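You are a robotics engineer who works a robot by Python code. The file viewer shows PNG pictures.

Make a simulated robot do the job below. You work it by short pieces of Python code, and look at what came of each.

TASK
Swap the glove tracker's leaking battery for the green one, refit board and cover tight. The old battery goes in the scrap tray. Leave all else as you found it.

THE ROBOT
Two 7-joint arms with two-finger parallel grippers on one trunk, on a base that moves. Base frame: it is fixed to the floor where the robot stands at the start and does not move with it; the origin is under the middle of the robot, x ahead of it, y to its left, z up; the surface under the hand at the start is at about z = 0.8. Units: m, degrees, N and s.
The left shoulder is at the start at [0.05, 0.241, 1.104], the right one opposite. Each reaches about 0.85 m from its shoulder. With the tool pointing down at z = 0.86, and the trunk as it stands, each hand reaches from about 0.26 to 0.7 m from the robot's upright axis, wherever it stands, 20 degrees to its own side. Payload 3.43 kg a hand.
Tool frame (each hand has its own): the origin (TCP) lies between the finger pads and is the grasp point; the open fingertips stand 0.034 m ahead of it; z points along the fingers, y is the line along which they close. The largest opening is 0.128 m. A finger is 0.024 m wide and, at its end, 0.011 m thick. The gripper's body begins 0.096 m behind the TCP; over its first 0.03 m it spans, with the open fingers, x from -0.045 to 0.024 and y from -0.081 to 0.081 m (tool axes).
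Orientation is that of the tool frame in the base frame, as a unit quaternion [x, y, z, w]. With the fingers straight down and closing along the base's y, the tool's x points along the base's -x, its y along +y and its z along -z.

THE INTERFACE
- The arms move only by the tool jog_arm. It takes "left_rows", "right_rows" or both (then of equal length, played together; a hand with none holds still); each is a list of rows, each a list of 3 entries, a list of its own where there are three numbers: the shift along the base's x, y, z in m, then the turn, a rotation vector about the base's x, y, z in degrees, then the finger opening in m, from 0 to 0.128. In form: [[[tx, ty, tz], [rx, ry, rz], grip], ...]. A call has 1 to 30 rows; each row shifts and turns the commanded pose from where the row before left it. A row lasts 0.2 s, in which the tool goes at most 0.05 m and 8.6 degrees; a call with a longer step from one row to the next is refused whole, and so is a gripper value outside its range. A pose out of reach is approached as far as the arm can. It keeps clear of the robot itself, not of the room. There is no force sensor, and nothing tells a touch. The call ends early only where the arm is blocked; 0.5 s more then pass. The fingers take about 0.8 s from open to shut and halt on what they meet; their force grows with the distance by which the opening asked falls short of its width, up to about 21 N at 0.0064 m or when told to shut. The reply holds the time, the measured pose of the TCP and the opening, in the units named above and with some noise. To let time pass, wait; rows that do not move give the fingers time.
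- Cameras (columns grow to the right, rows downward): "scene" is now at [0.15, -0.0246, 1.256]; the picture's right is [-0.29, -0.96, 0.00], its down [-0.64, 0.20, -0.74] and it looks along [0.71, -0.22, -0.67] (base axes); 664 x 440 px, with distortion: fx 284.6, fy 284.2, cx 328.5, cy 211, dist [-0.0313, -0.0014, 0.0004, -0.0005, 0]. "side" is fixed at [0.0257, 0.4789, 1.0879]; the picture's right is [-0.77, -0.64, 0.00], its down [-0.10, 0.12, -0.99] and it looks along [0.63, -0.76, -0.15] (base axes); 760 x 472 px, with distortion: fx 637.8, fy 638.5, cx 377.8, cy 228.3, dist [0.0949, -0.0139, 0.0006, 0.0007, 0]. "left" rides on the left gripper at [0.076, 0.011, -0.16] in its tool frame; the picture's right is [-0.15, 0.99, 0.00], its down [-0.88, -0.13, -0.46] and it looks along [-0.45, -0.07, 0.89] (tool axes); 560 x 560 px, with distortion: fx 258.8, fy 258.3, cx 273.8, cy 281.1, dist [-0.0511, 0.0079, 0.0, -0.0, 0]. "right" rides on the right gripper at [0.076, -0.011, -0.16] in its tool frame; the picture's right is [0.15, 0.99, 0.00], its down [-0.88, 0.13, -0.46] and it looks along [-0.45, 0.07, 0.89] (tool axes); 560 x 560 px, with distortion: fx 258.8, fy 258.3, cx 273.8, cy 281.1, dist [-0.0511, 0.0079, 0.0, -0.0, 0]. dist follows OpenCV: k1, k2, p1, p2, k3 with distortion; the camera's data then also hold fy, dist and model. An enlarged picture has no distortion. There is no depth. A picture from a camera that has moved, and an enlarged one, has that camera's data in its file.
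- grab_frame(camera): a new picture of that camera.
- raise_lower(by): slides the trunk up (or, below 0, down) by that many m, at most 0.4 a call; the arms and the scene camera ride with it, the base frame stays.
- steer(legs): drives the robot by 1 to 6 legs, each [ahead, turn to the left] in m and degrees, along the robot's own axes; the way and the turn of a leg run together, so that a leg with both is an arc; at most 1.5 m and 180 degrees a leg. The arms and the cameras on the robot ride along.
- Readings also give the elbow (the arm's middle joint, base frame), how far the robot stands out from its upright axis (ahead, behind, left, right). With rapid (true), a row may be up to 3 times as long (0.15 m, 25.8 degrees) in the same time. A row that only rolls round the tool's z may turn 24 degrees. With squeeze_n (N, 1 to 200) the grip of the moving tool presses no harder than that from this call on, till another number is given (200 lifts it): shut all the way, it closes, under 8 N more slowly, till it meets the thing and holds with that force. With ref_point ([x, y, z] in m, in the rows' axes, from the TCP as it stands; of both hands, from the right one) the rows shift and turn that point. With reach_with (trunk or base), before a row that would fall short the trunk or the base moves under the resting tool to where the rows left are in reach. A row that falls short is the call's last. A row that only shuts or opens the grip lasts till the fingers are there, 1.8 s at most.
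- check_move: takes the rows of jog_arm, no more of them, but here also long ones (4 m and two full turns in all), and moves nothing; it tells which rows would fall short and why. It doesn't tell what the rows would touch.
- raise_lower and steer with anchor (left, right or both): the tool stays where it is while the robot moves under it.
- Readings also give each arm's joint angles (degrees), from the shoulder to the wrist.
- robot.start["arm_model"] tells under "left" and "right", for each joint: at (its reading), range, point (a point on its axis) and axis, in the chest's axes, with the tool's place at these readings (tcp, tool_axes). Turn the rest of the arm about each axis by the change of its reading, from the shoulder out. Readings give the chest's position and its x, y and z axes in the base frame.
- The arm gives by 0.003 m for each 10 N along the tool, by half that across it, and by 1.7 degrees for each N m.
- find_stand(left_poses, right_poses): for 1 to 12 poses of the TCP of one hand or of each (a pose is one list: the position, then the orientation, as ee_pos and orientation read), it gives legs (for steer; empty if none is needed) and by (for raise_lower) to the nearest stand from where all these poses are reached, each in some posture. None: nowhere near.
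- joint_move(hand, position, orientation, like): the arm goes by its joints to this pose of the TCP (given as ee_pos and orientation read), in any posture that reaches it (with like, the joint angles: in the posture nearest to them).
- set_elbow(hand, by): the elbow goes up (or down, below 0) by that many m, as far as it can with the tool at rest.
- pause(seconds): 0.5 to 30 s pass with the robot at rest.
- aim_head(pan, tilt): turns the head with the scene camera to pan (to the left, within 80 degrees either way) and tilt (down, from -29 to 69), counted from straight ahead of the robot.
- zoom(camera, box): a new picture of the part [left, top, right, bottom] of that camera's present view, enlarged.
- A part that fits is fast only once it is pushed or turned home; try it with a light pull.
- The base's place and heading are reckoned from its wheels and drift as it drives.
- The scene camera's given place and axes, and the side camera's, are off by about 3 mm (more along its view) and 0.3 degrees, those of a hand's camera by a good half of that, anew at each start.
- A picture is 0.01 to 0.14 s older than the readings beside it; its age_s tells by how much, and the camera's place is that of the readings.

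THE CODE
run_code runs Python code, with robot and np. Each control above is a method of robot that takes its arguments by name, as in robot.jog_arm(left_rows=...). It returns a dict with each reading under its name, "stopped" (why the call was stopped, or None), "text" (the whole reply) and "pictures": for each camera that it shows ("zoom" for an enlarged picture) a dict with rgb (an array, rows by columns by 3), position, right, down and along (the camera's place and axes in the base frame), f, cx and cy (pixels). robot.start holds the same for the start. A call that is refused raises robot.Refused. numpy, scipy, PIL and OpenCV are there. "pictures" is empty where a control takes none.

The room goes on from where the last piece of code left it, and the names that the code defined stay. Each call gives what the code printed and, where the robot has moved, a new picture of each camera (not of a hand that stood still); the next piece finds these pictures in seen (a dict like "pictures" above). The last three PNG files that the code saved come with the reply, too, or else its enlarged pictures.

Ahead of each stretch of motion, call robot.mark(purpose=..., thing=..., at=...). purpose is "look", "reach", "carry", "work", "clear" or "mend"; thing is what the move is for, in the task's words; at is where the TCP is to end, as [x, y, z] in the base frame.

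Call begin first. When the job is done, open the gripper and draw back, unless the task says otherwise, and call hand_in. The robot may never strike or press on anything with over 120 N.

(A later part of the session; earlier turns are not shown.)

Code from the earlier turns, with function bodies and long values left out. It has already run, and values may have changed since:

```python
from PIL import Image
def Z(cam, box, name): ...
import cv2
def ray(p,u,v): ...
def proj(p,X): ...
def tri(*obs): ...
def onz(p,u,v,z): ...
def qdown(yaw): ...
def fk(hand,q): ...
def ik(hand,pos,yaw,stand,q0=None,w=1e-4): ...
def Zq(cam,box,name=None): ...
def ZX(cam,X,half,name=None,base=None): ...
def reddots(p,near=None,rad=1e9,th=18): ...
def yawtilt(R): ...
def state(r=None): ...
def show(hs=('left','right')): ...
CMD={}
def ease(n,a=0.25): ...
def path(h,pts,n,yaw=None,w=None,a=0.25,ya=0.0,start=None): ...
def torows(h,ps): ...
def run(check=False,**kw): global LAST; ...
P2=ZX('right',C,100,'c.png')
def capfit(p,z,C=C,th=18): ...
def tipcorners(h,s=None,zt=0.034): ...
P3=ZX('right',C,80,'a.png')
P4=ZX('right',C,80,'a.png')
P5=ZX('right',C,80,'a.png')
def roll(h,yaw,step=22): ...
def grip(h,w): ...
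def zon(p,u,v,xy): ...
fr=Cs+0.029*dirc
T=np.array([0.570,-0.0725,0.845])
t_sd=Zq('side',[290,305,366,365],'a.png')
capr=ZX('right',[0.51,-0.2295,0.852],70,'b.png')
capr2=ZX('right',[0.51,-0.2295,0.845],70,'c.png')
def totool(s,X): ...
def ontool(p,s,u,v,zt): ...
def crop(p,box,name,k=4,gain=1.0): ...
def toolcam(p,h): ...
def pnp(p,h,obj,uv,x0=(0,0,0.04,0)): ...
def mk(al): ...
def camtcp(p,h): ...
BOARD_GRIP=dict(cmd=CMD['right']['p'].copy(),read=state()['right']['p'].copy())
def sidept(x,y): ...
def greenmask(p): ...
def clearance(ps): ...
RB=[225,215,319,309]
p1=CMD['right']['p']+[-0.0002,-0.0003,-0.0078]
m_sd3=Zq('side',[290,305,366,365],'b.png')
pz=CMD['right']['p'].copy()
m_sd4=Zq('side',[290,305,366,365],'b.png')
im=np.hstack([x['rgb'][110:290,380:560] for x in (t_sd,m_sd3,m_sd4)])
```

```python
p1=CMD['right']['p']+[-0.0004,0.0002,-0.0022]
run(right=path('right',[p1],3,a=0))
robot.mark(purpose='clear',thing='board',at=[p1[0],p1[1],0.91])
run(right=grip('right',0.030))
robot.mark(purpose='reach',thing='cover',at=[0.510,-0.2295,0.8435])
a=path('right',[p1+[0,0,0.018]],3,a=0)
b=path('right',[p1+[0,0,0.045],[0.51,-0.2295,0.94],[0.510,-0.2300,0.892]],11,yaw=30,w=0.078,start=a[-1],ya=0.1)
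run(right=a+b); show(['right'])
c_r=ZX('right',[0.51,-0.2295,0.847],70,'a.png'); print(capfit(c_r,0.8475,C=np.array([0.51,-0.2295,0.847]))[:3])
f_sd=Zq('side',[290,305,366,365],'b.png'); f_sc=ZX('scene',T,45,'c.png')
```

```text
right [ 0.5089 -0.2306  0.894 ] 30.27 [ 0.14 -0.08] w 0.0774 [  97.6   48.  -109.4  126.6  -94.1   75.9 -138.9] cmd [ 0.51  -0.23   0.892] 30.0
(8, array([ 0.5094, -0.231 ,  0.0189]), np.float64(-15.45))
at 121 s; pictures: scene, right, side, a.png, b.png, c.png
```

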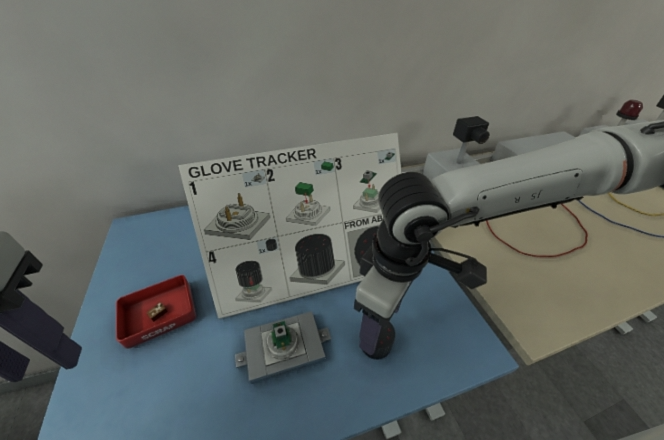

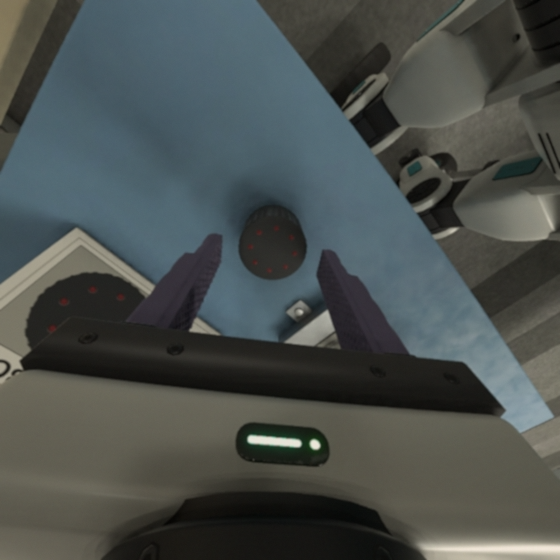

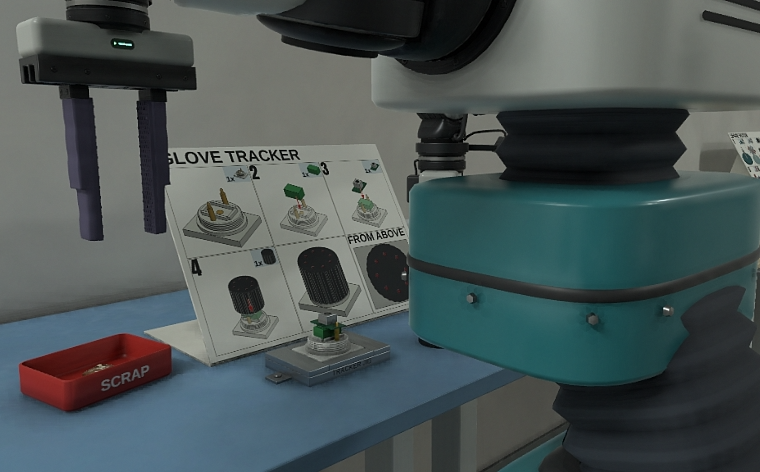

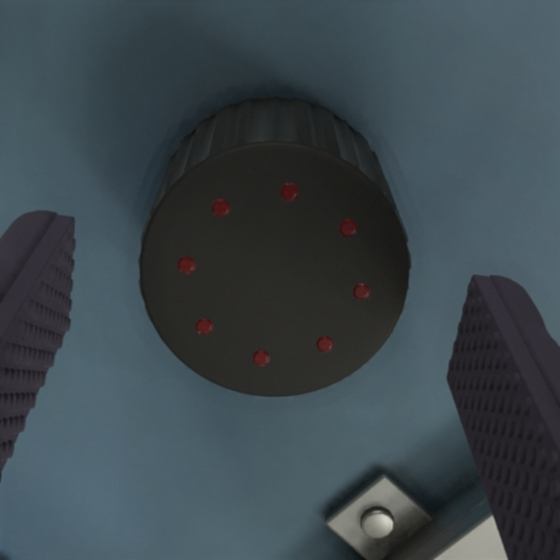

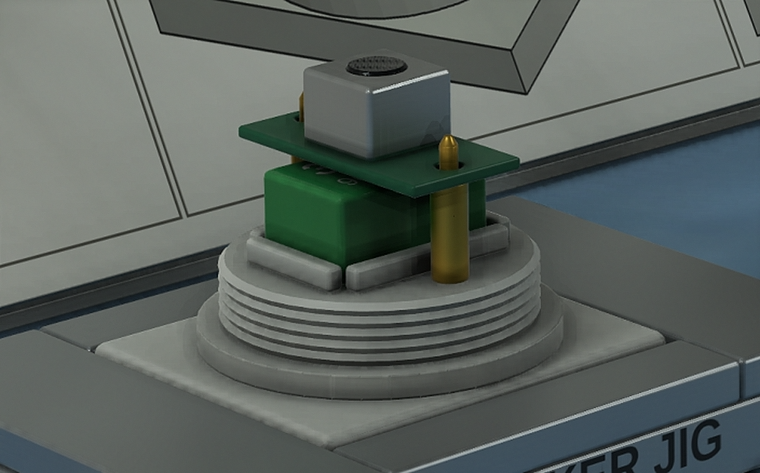

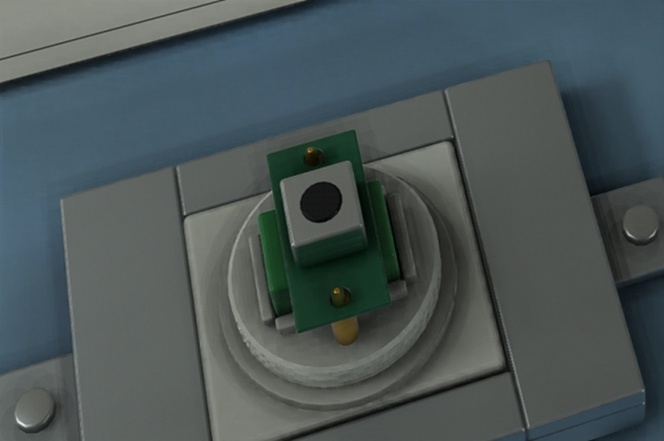

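```python
def cappnp(p,h='right',z0=0.0):
    q=toolcam(p,h); uv0=proj(q,[-0.001,-0.002,z0])[0]
    d=reddots(p,uv0,0.028*p['f']/(0.175+z0))
    X=np.array([onz(q,u,v,z0) for u,v in d]); m=X.mean(0)
    ang=np.arctan2(X[:,1]-m[1],X[:,0]-m[0]); a0=np.angle(np.exp(8j*ang).mean())/8
    k=np.round((ang-a0)/(np.pi/4))*np.pi/4
    obj=np.c_[0.0192*np.cos(k),0.0192*np.sin(k),0*k]
    return len(d),*pnp(p,h,obj,d,x0=(m[0],m[1],z0,np.degrees(a0)))
for n,p,z in [('P2',P2,.066),('P3',P3,-.003),('P4',P4,-.003),('P5',P5,-.003),('capr',capr,-.003),('capr2',capr2,-.003),('c_r',c_r,.046)]: print(n,cappnp(p,z0=z))
```

```text
P2 (8, array([ -1.3365,  -3.6786,  66.7414, -22.3677]), np.float64(0.2))
P3 (8, array([ -0.3813,  -1.9125,  -3.9656, -22.248 ]), np.float64(0.6))
P4 (8, array([ -0.1903,  -1.9386,  -4.0343, -22.2685]), np.float64(0.3))
P5 (8, array([ -0.2888,  -1.8832,  -4.0397, -22.3183]), np.float64(0.4))
capr (8, array([-0.0149, -1.9254, -5.3257,  8.5682]), np.float64(0.8))
capr2 (8, array([-0.0087, -1.9287, -5.2845,  8.5926]), np.float64(0.8))
c_r (8, array([-0.7529, -0.7479, 49.0957,  0.7636]), np.float64(0.2))
at 121 s; pictures: none, as the robot has not moved
```

```python
p0=CMD['right']['p']; d=np.array([-0.0006,0.0010,0])
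p1=p0+d+[0,0,-0.053]
ps=path('right',[p0+d+[0,0,-0.015],p1],6,yaw=36)
run(right=ps+[(p1,36,0.0)]); show(['right'])
CB=[200,195,340,335]
h_r=Zq('right',CB,'a.png'); print(cappnp(h_r,z0=-0.004))
robot.mark(purpose='carry',thing='cover, onto the tracker',at=[0.5702,-0.0722,0.872])
tg=np.array([0.5702,-0.0722,0.9115])
a=path('right',[p1+[0,0,0.04]],3,a=0.3)
b=path('right',[p1+[0,0,0.105],[0.54,-0.15,0.945],[tg[0],tg[1],0.95],tg],13,yaw=66,start=a[-1],ya=0.1)
print(np.array([p for p,_,_ in b]))
t=run(check=True,right=a+b)['text']; print(t)
```

```text
right [ 0.5087 -0.228   0.8413] 36.25 [-0.04  0.11] w 0.0572 [  91.    45.9 -113.2  124.  -102.4   71.3 -143.3] cmd [ 0.5094 -0.229   0.839 ] 36
(8, array([-0.9879, -1.9448, -4.8533,  6.8839]), np.float64(0.5))
[[ 0.5095 -0.2287  0.885 ]
 [ 0.5104 -0.2263  0.8969]
 [ 0.5138 -0.2176  0.9125]
 [ 0.5195 -0.203   0.9246]
 [ 0.5261 -0.186   0.9324]
 [ 0.533  -0.168   0.9372]
 [ 0.5402 -0.1496  0.9399]
 [ 0.5474 -0.1311  0.9406]
 [ 0.5545 -0.1126  0.9394]
 [ 0.5616 -0.0944  0.9355]
 [ 0.5675 -0.0793  0.9274]
 [ 0.5699 -0.073   0.9175]
 [ 0.5702 -0.0722  0.9115]]
every row is in reach
at 123 s; pictures: scene, right, side, a.png
```

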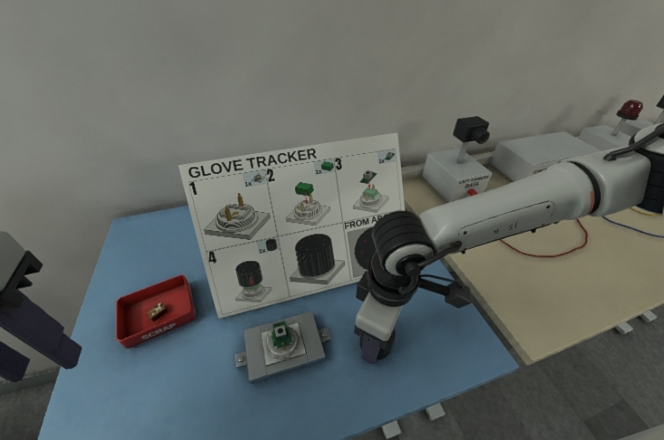

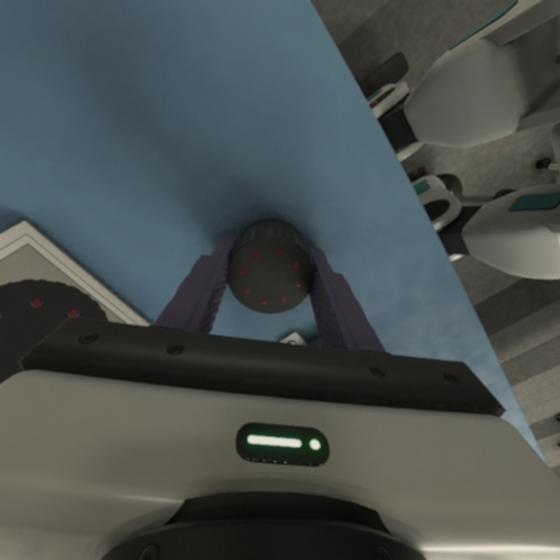

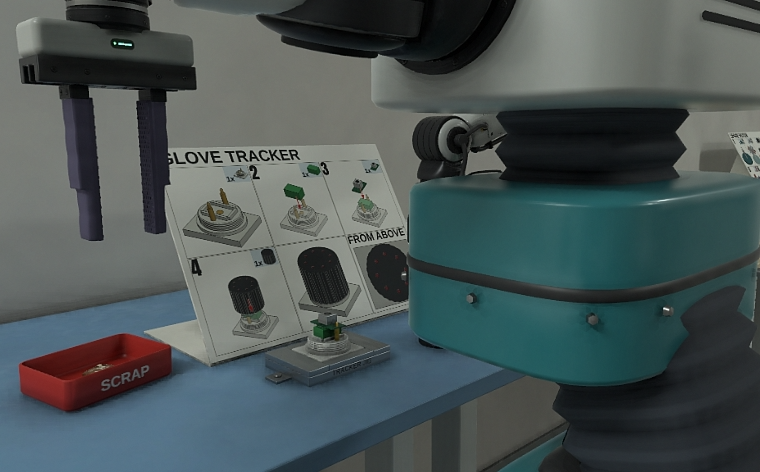

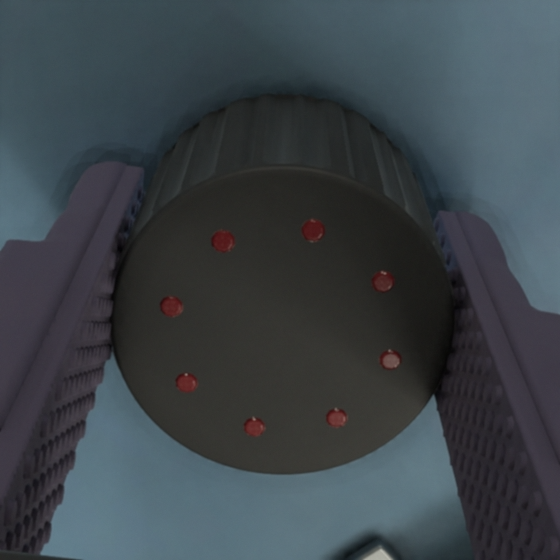

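```python
c=path('right',[[tg[0],tg[1],0.899]],3,start=b[-1],a=0.3)
run(right=a+b+c); show(['right'])
SB=[280,283,376,365]
v_sd=Zq('side',SB,'a.png'); v_l=ZX('left',[0.570,-0.0725,0.86],55,'b.png'); v_sc=ZX('scene',[0.570,-0.0725,0.86],55,'c.png'); v_r=Zq('right',[180,150,360,330])
```

```text
right [ 0.5708 -0.0718  0.9   ] 66.43 [ 0.06 -0.1 ] w 0.0572 [  94.4   15.3 -104.1  102.7  -88.6   76.4 -166.7] cmd [ 0.5702 -0.0722  0.899 ] 66.0
at 128 s; pictures: scene, right, side, a.png, b.png, c.png
```

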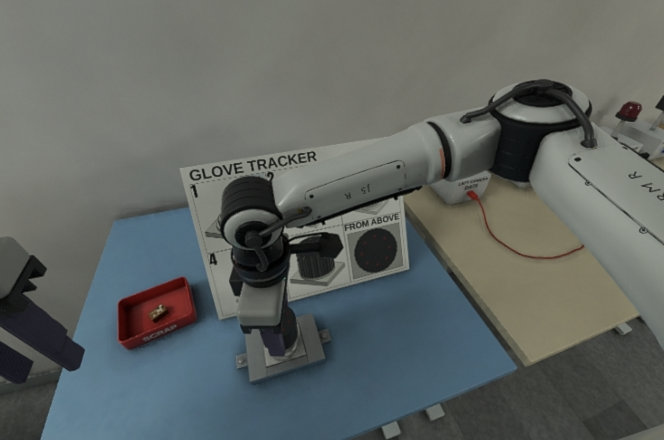

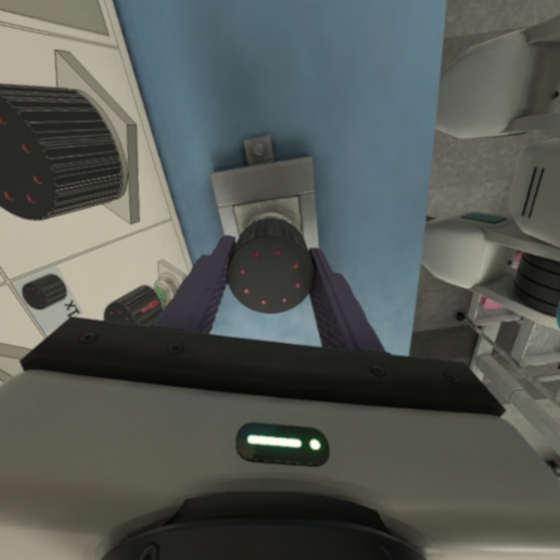

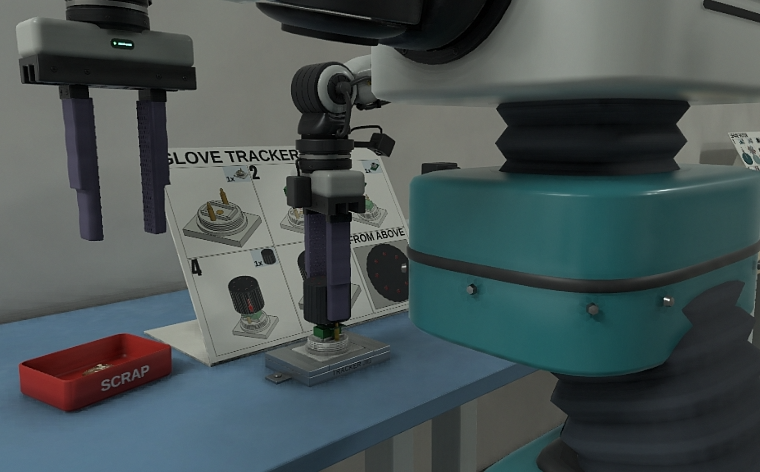

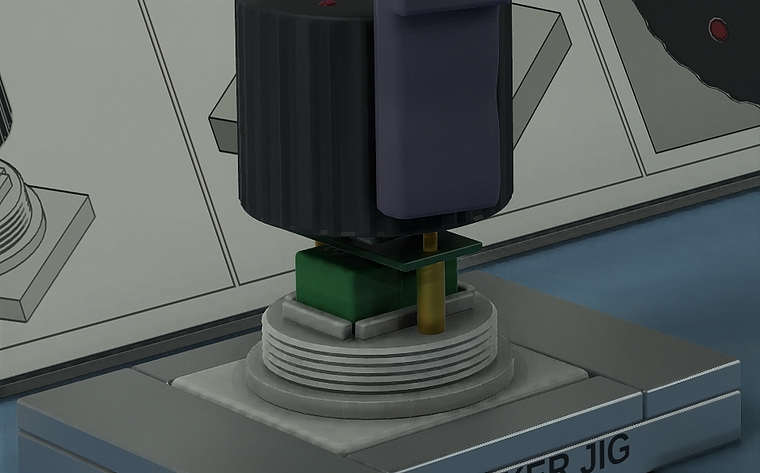

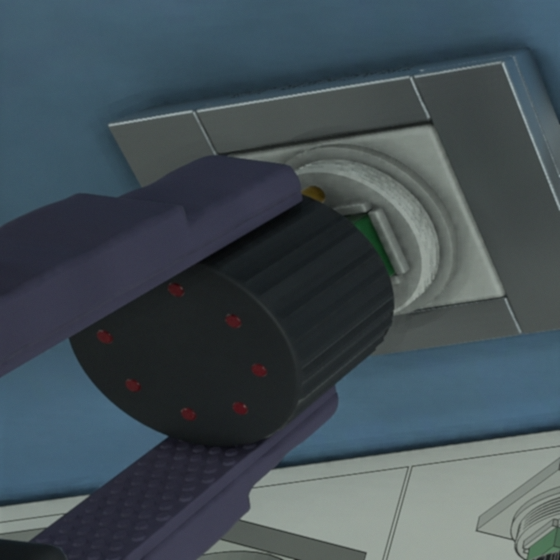

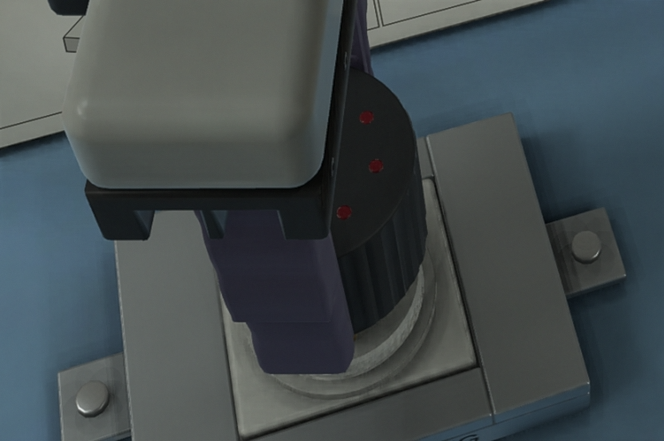

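```python
v_r=Zq('right',[215,180,325,290]); crop(v_r,(0,40,560,360),'a.png',2,1.8)
q=toolcam(v_r,'right')
print(cappnp(Zq('right',CB),z0=-0.004))
# overlay: where the neck and flange would be if coaxial with the cover
def circ(c,r,z): 
    t=np.linspace(0,2*np.pi,90); return np.c_[c[0]+r*np.cos(t),c[1]+r*np.sin(t),z+0*t]
def overlay(p,q,curves,name,k=2,gain=1.6):
    im=np.array(Image.fromarray(np.clip(p['rgb']*gain,0,255).astype(np.uint8)).resize((p['rgb'].shape[1]*k,p['rgb'].shape[0]*k),Image.BICUBIC))
    for X in curves:
        for u,v in proj(q,X): cv2.circle(im,(int(round((u+.5)*k-.5)),int(round((v+.5)*k-.5))),1,(255,255,0),-1)
    Image.fromarray(im).save(name)
zc=zon(v_sd,376,243,fr); print('cap bottom (side frame)',zc)
zb_t=0.0463+0.0006-0.00485
cc=[-0.001,-0.00195]
overlay(v_r,q,[circ(cc,0.0253,zb_t+zc-0.8315),circ(cc,0.029,zb_t+zc-0.8210),circ(cc,0.029,zb_t)],'b.png')
o=capfit(v_l,0.9055,C=np.array([0.57,-0.074,0.9055])); print(o[:3])
overlay(v_l,v_l,[circ(o[1],0.0253,0.9055-0.0469-(zc-0.8315)),circ(o[1],0.029,0.9055-0.0469-(zc-0.821)),circ(o[1],0.029,0.9055-0.0469)],'c.png')
```

```text
(8, array([-1.089 , -1.9247, -4.7151,  6.9326]), np.float64(0.3))
cap bottom (side frame) 0.8550709138957473
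(7, array([ 0.5705, -0.073 ,  0.019 ]), np.float64(14.71))
at 128 s; pictures: a.png, b.png, c.png
```

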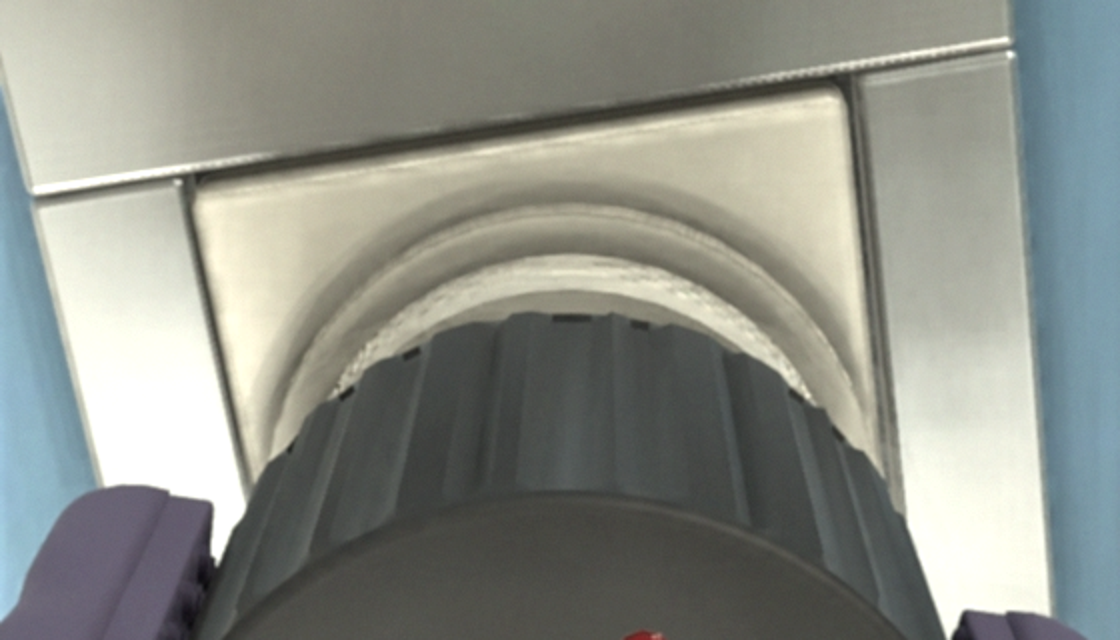

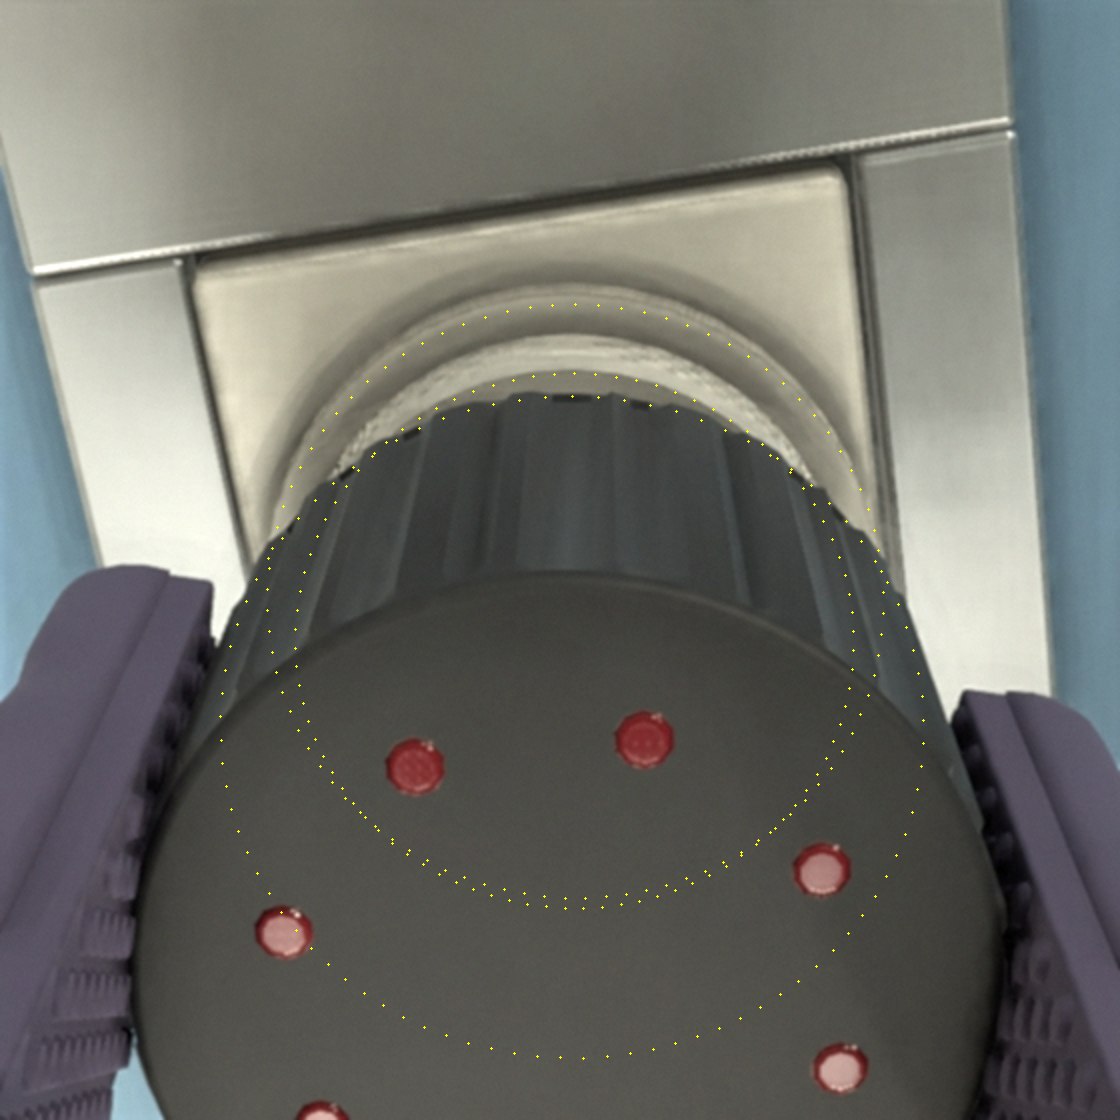

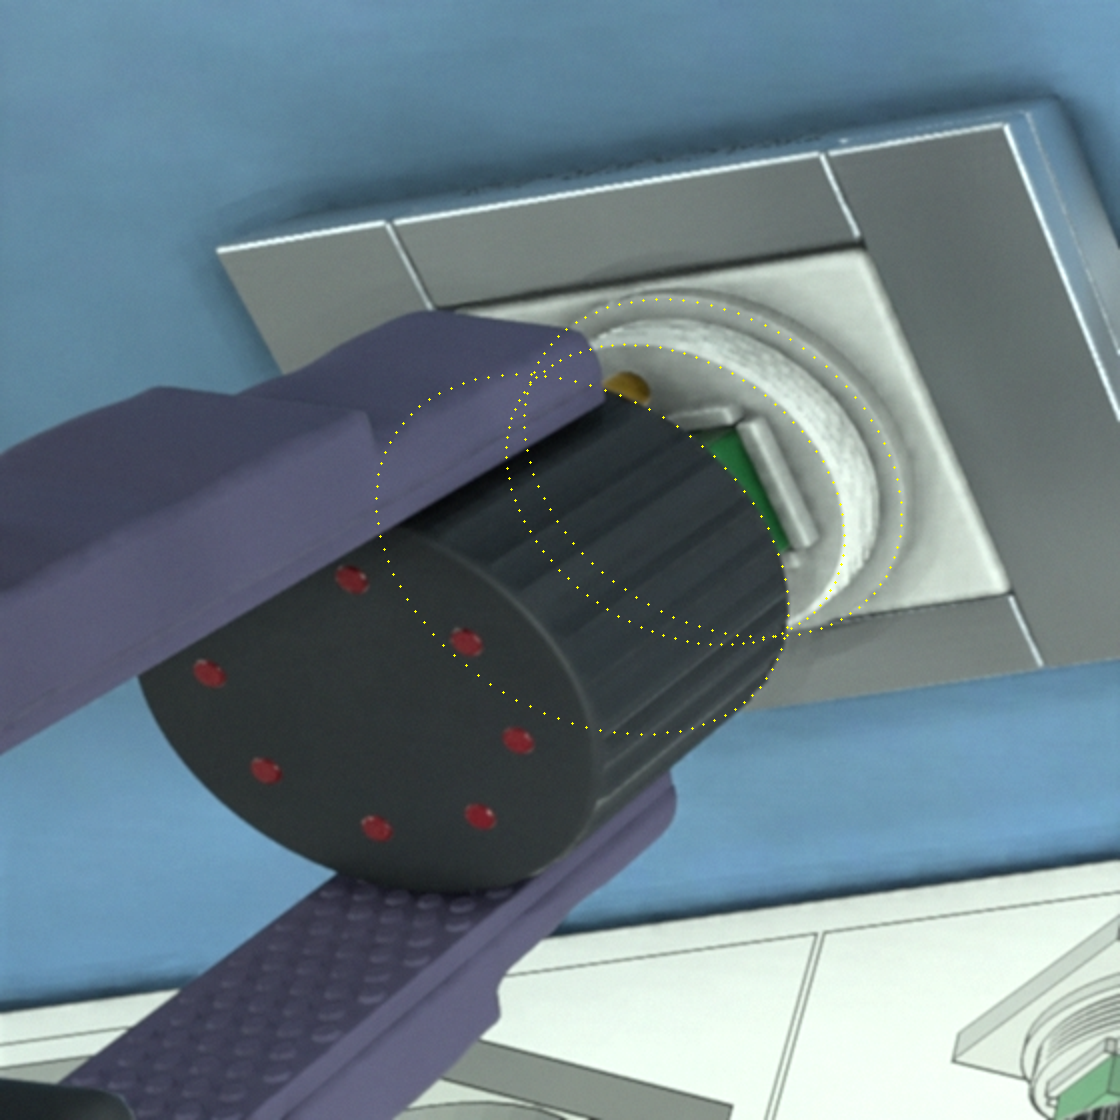

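```python
p1=CMD['right']['p']+[-0.0001,-0.0002,-0.0205]
run(right=path('right',[p1],7,a=0.2)); show(['right'])
w_sd=Zq('side',[285,296,375,368],'a.png'); w_r=Zq('right',[215,180,325,290])
zc=zon(w_sd,368,300,fr); print(zc)
overlay(w_r,toolcam(w_r,'right'),[circ(cc,0.029,zb_t+0.8346-0.8210),circ(cc,0.029,zb_t)],'b.png')
```

```text
right [ 0.5695 -0.0719  0.8795] 66.49 [ 0.06 -0.1 ] w 0.0572 [  92.4   14.8 -105.7  101.9  -90.8   74.7 -166.6] cmd [ 0.5701 -0.0724  0.8785] 66.0
0.8343922546805611
at 129 s; pictures: scene, right, side, a.png, b.png
```

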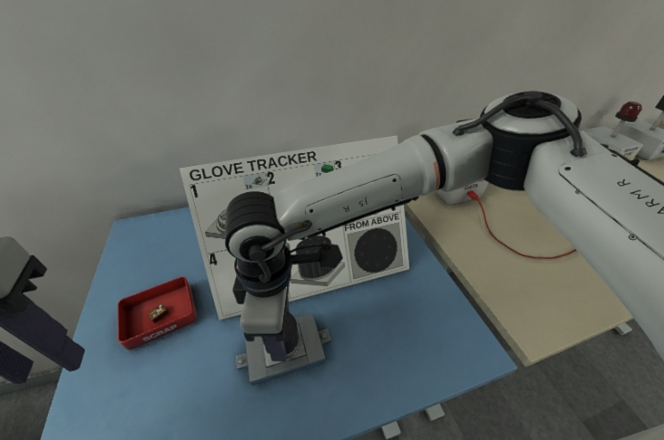

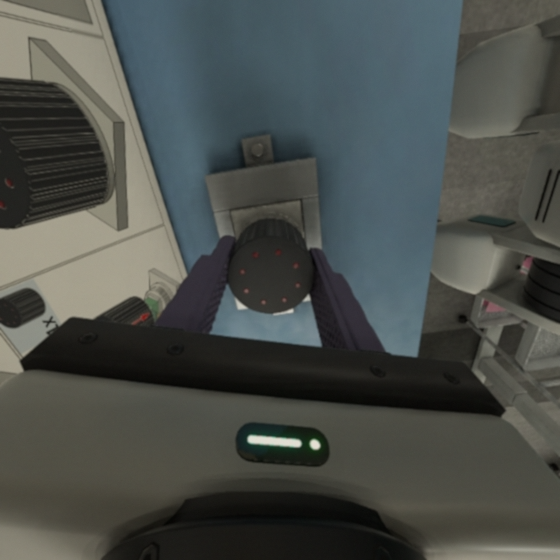

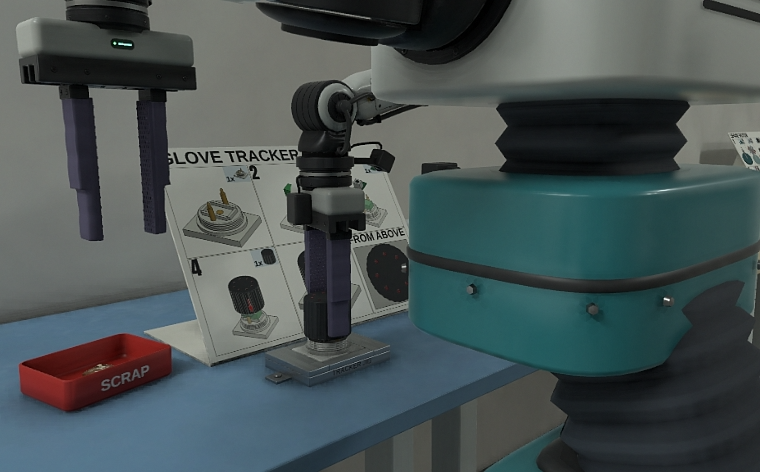

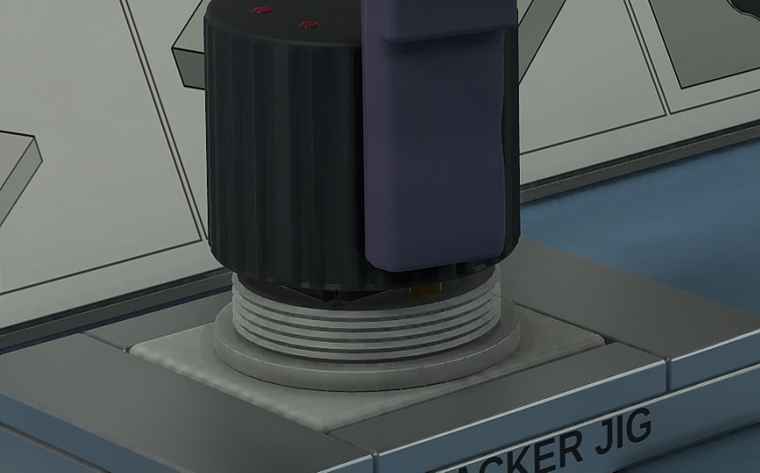

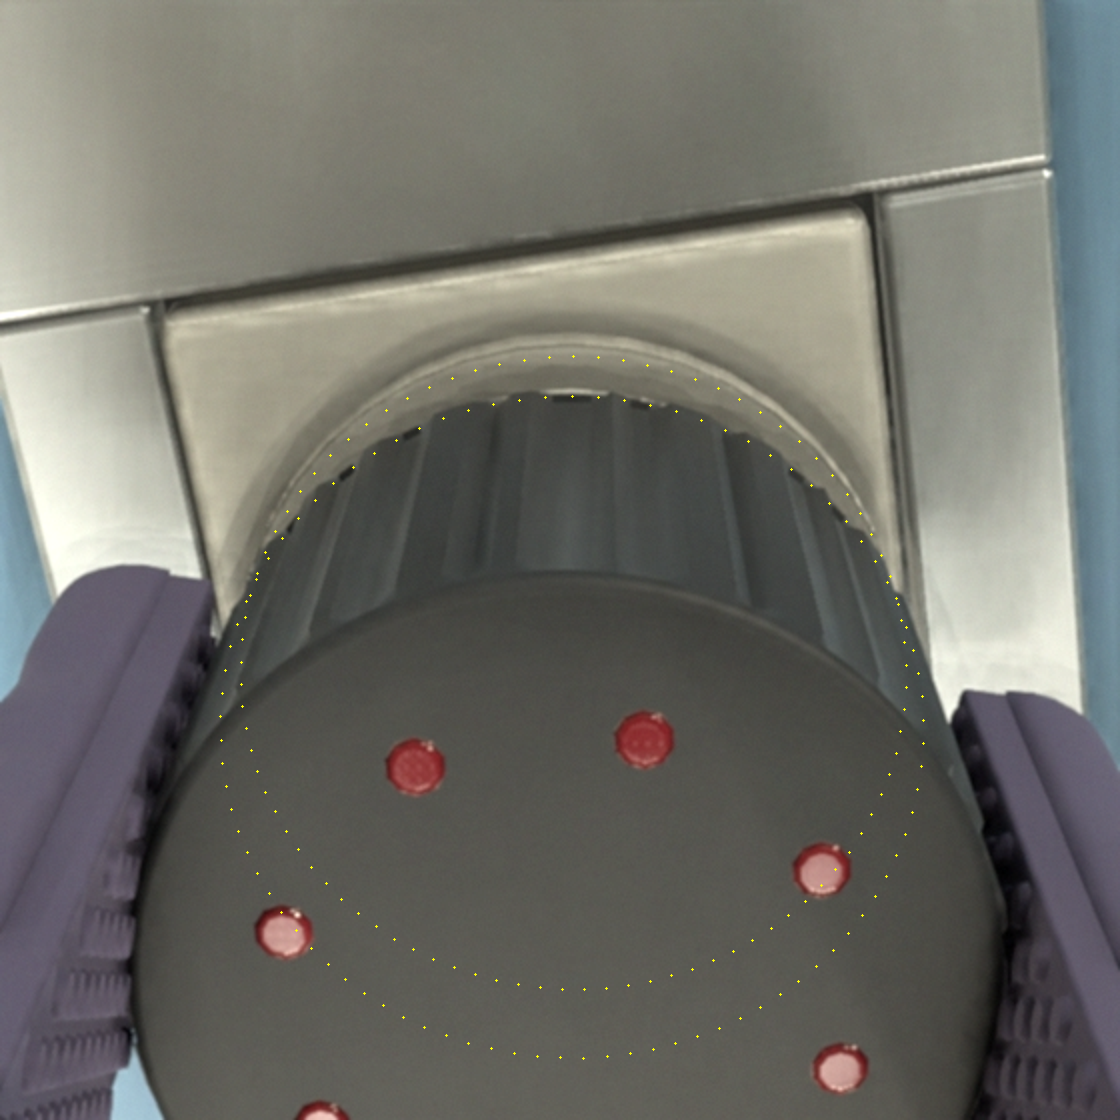

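```python
p0=CMD['right']['p']; d=np.array([-0.0001,-0.0006,0])
run(right=path('right',[p0+d,p0+d+[0,0,-0.0088]],6,a=0)); show(['right'])
w_sd2=Zq('side',[285,296,375,368],'a.png')
```

```text
right [ 0.5701 -0.074   0.8707] 66.49 [ 0.06 -0.1 ] w 0.0572 [  91.5   14.7 -106.3  101.5  -91.7   74.  -166.6] cmd [ 0.57   -0.073   0.8697] 66.0
at 131 s; pictures: scene, right, side, a.png
```

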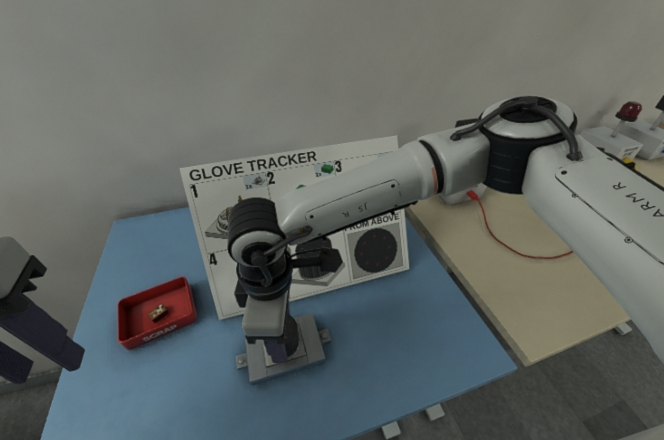

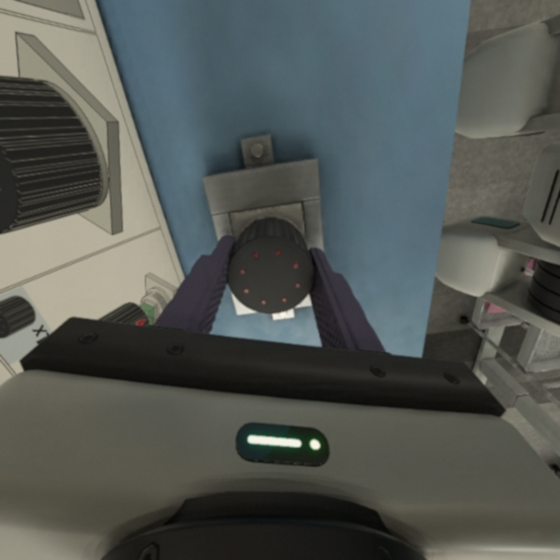

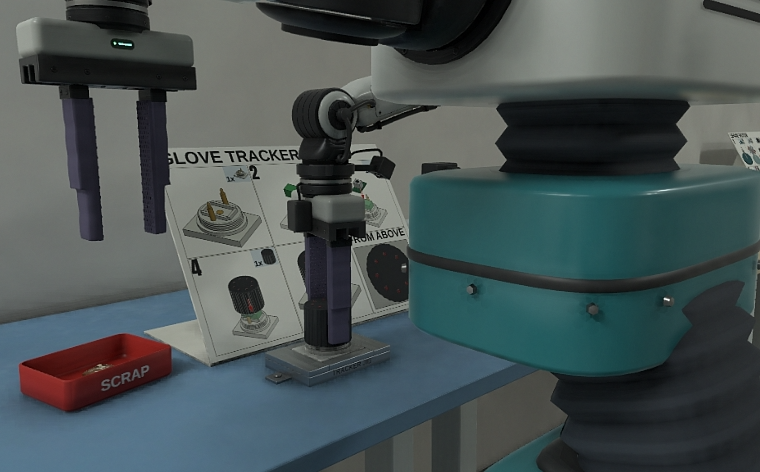

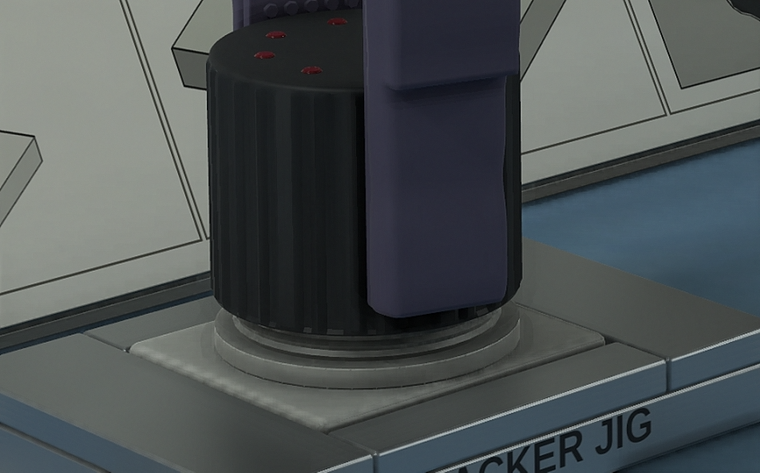

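```python
robot.mark(purpose='work',thing='screw the cover on tight',at=[0.5701,-0.0725,0.865])
def stroke(y1,dz,xy=None):
    c=CMD['right']; p1=c['p']+[0,0,dz]
    if xy is not None: p1[:2]=xy
    n=int(np.ceil(abs(y1-c['yaw'])/8.45))
    ps=path('right',[p1],n,yaw=y1,a=0,ya=0)
    for i in range(0,n,30):
        r=run(right=ps[i:i+30])
        if r['stopped']: break
    return r
stroke(-254,-0.0018,xy=[0.5702,-0.0725]); show(['right'])
s1_sd=Zq('side',[285,296,375,368],'a.png'); print(cappnp(Zq('right',CB),z0=-0.004))
```

```text
right [ 0.5696 -0.0739  0.8708] 106.26 [-0.05  0.32] w 0.0572 [  87.5   15.5 -101.8  101.7  -95.2   78.5  153.7] cmd [ 0.5702 -0.0725  0.8679] -254.0
(8, array([-1.0923, -1.9713, -4.8246,  7.0325]), np.float64(0.6))
at 139 s; pictures: scene, right, side, a.png
```

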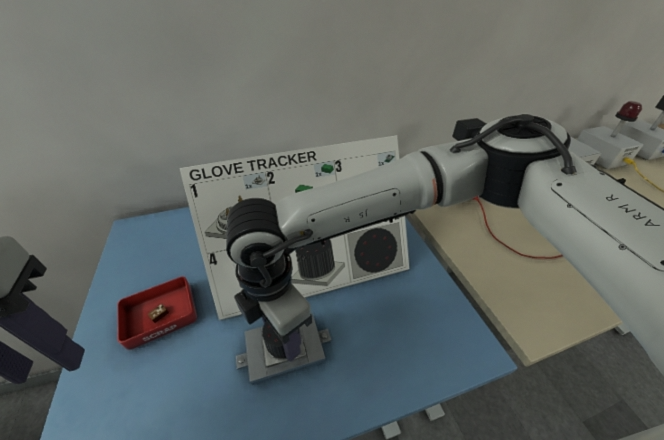

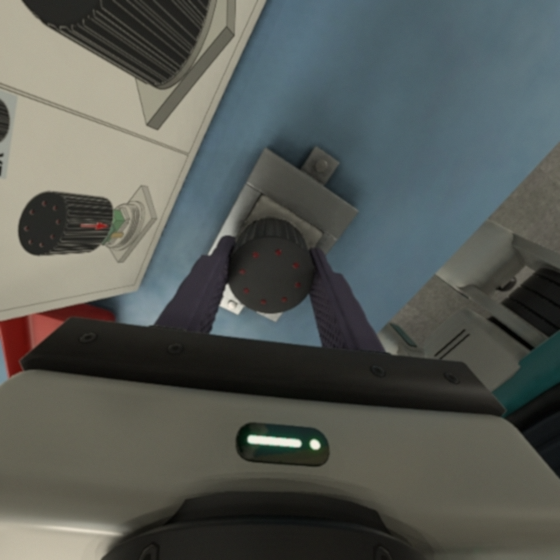

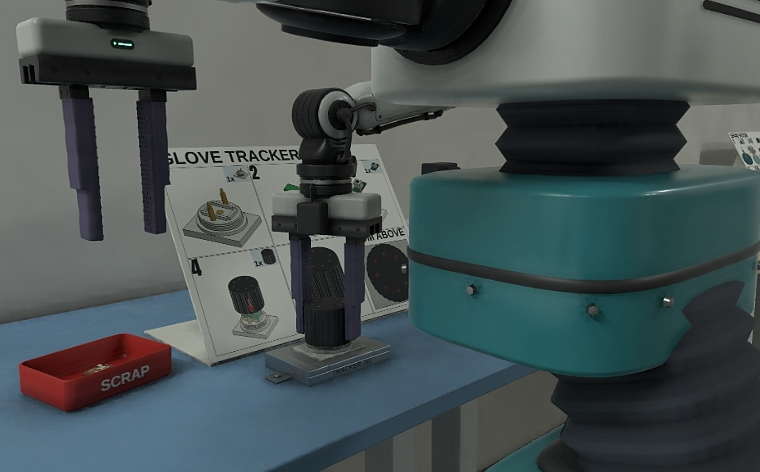

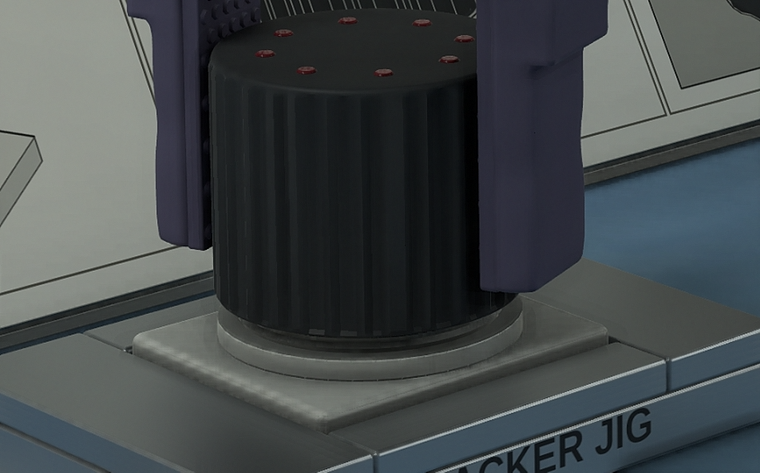

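```python
p1=CMD['right']['p']+[0,0.0003,-0.0028]
ps=path('right',[p1],2,a=0)
run(right=ps); show(['right'])
x=Zq('side',[285,296,375,368],'b.png')
run(right=grip('right',0.078))
run(right=roll('right',66)); show(['right'])
run(right=grip('right',0.0)); show(['right'])
print(cappnp(Zq('right',CB),z0=-0.004))
stroke(-254,-0.003); show(['right'])
s2_sd=Zq('side',[285,296,375,368],'a.png'); print(cappnp(Zq('right',CB),z0=-0.004))
```

```text
right [ 0.5707 -0.0724  0.8689] 106.51 [-0.09  0.07] w 0.0572 [  87.8   15.3 -102.7  101.5  -95.    77.6  153.6] cmd [ 0.5702 -0.0722  0.8651] -254.0
right [ 0.5709 -0.0723  0.8687] 66.43 [ 0.19 -0.29] w 0.0781 [  91.1   14.7 -106.3  101.4  -92.1   73.8 -166.5] cmd [ 0.5702 -0.0722  0.8651] 66.0
right [ 0.5708 -0.0722  0.8688] 66.24 [-0.13 -0.22] w 0.0568 [  91.1   14.7 -106.4  101.6  -92.2   73.8 -166.3] cmd [ 0.5702 -0.0722  0.8651] 66.0
(8, array([-0.3163, -1.9058, -4.5051, 11.5354]), np.float64(0.3))
right [ 0.5713 -0.0706  0.8665] 106.26 [-0.07 -0.09] w 0.0568 [  88.    15.4 -102.4  101.6  -94.5   77.7  153.6] cmd [ 0.5702 -0.0722  0.8621] -254.0
(8, array([-0.3361, -1.9368, -4.5386, 11.6536]), np.float64(0.5))
at 154 s; pictures: scene, right, side, b.png, a.png
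```

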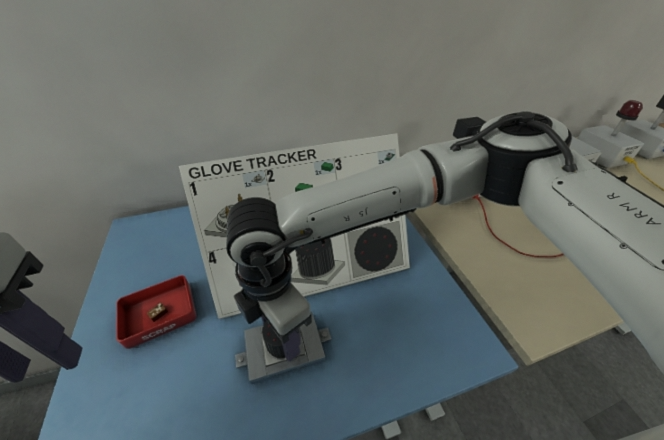

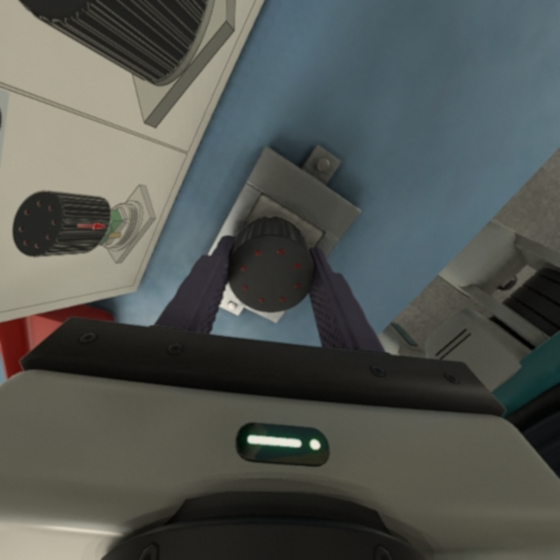

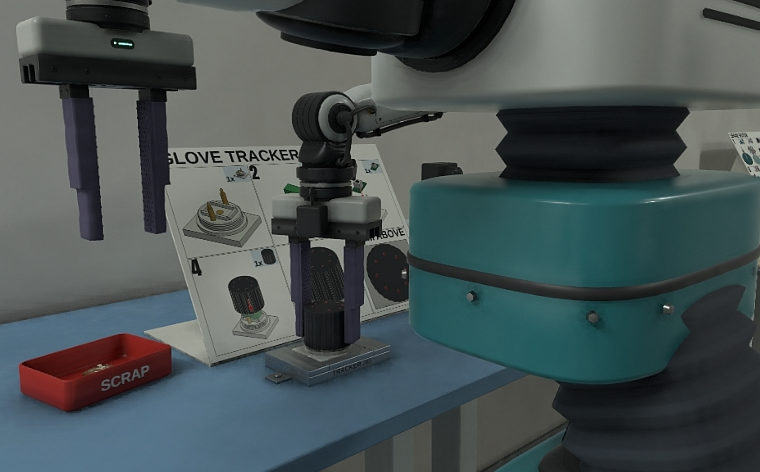

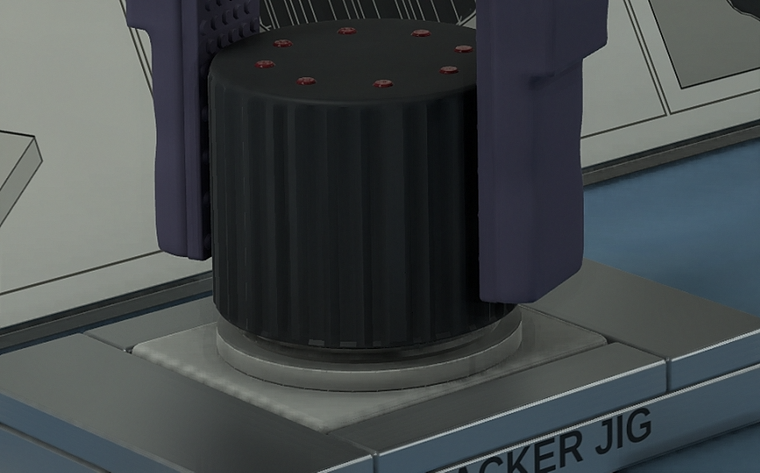

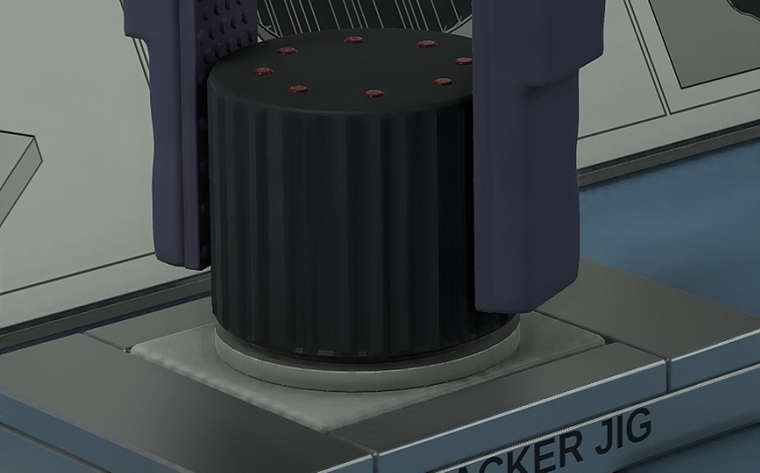

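```python
run(right=grip('right',0.078))
run(right=roll('right',66)); show(['right'])
run(right=grip('right',0.0))
print(cappnp(Zq('right',CB),z0=-0.004))
stroke(-254,-0.0024); show(['right'])
s3_sd=Zq('side',[285,296,375,368],'a.png'); s3_r=Zq('right',CB,'b.png'); print(cappnp(s3_r,z0=-0.004)); print(capfit(s3_r,0.870)[:3])
```

```text
right [ 0.571  -0.0733  0.865 ] 66.59 [-0.1  -0.06] w 0.078 [  90.7   14.5 -106.7  101.3  -92.6   73.6 -166.6] cmd [ 0.5702 -0.0722  0.8621] 66.0
(8, array([-0.6761, -1.9378, -6.9611, 16.9734]), np.float64(0.3))
right [ 0.5706 -0.0722  0.8628] 106.01 [ 0.09 -0.07] w 0.057 [  87.    15.5 -102.2  101.3  -95.5   77.8  153.7] cmd [ 0.5702 -0.0722  0.8597] -254.0
(8, array([-0.7264, -1.9122, -6.9694, 17.0493]), np.float64(0.5))
(8, array([ 0.5721, -0.0707,  0.0191]), np.float64(-0.97))
at 167 s; pictures: scene, right, side, a.png, b.png
```

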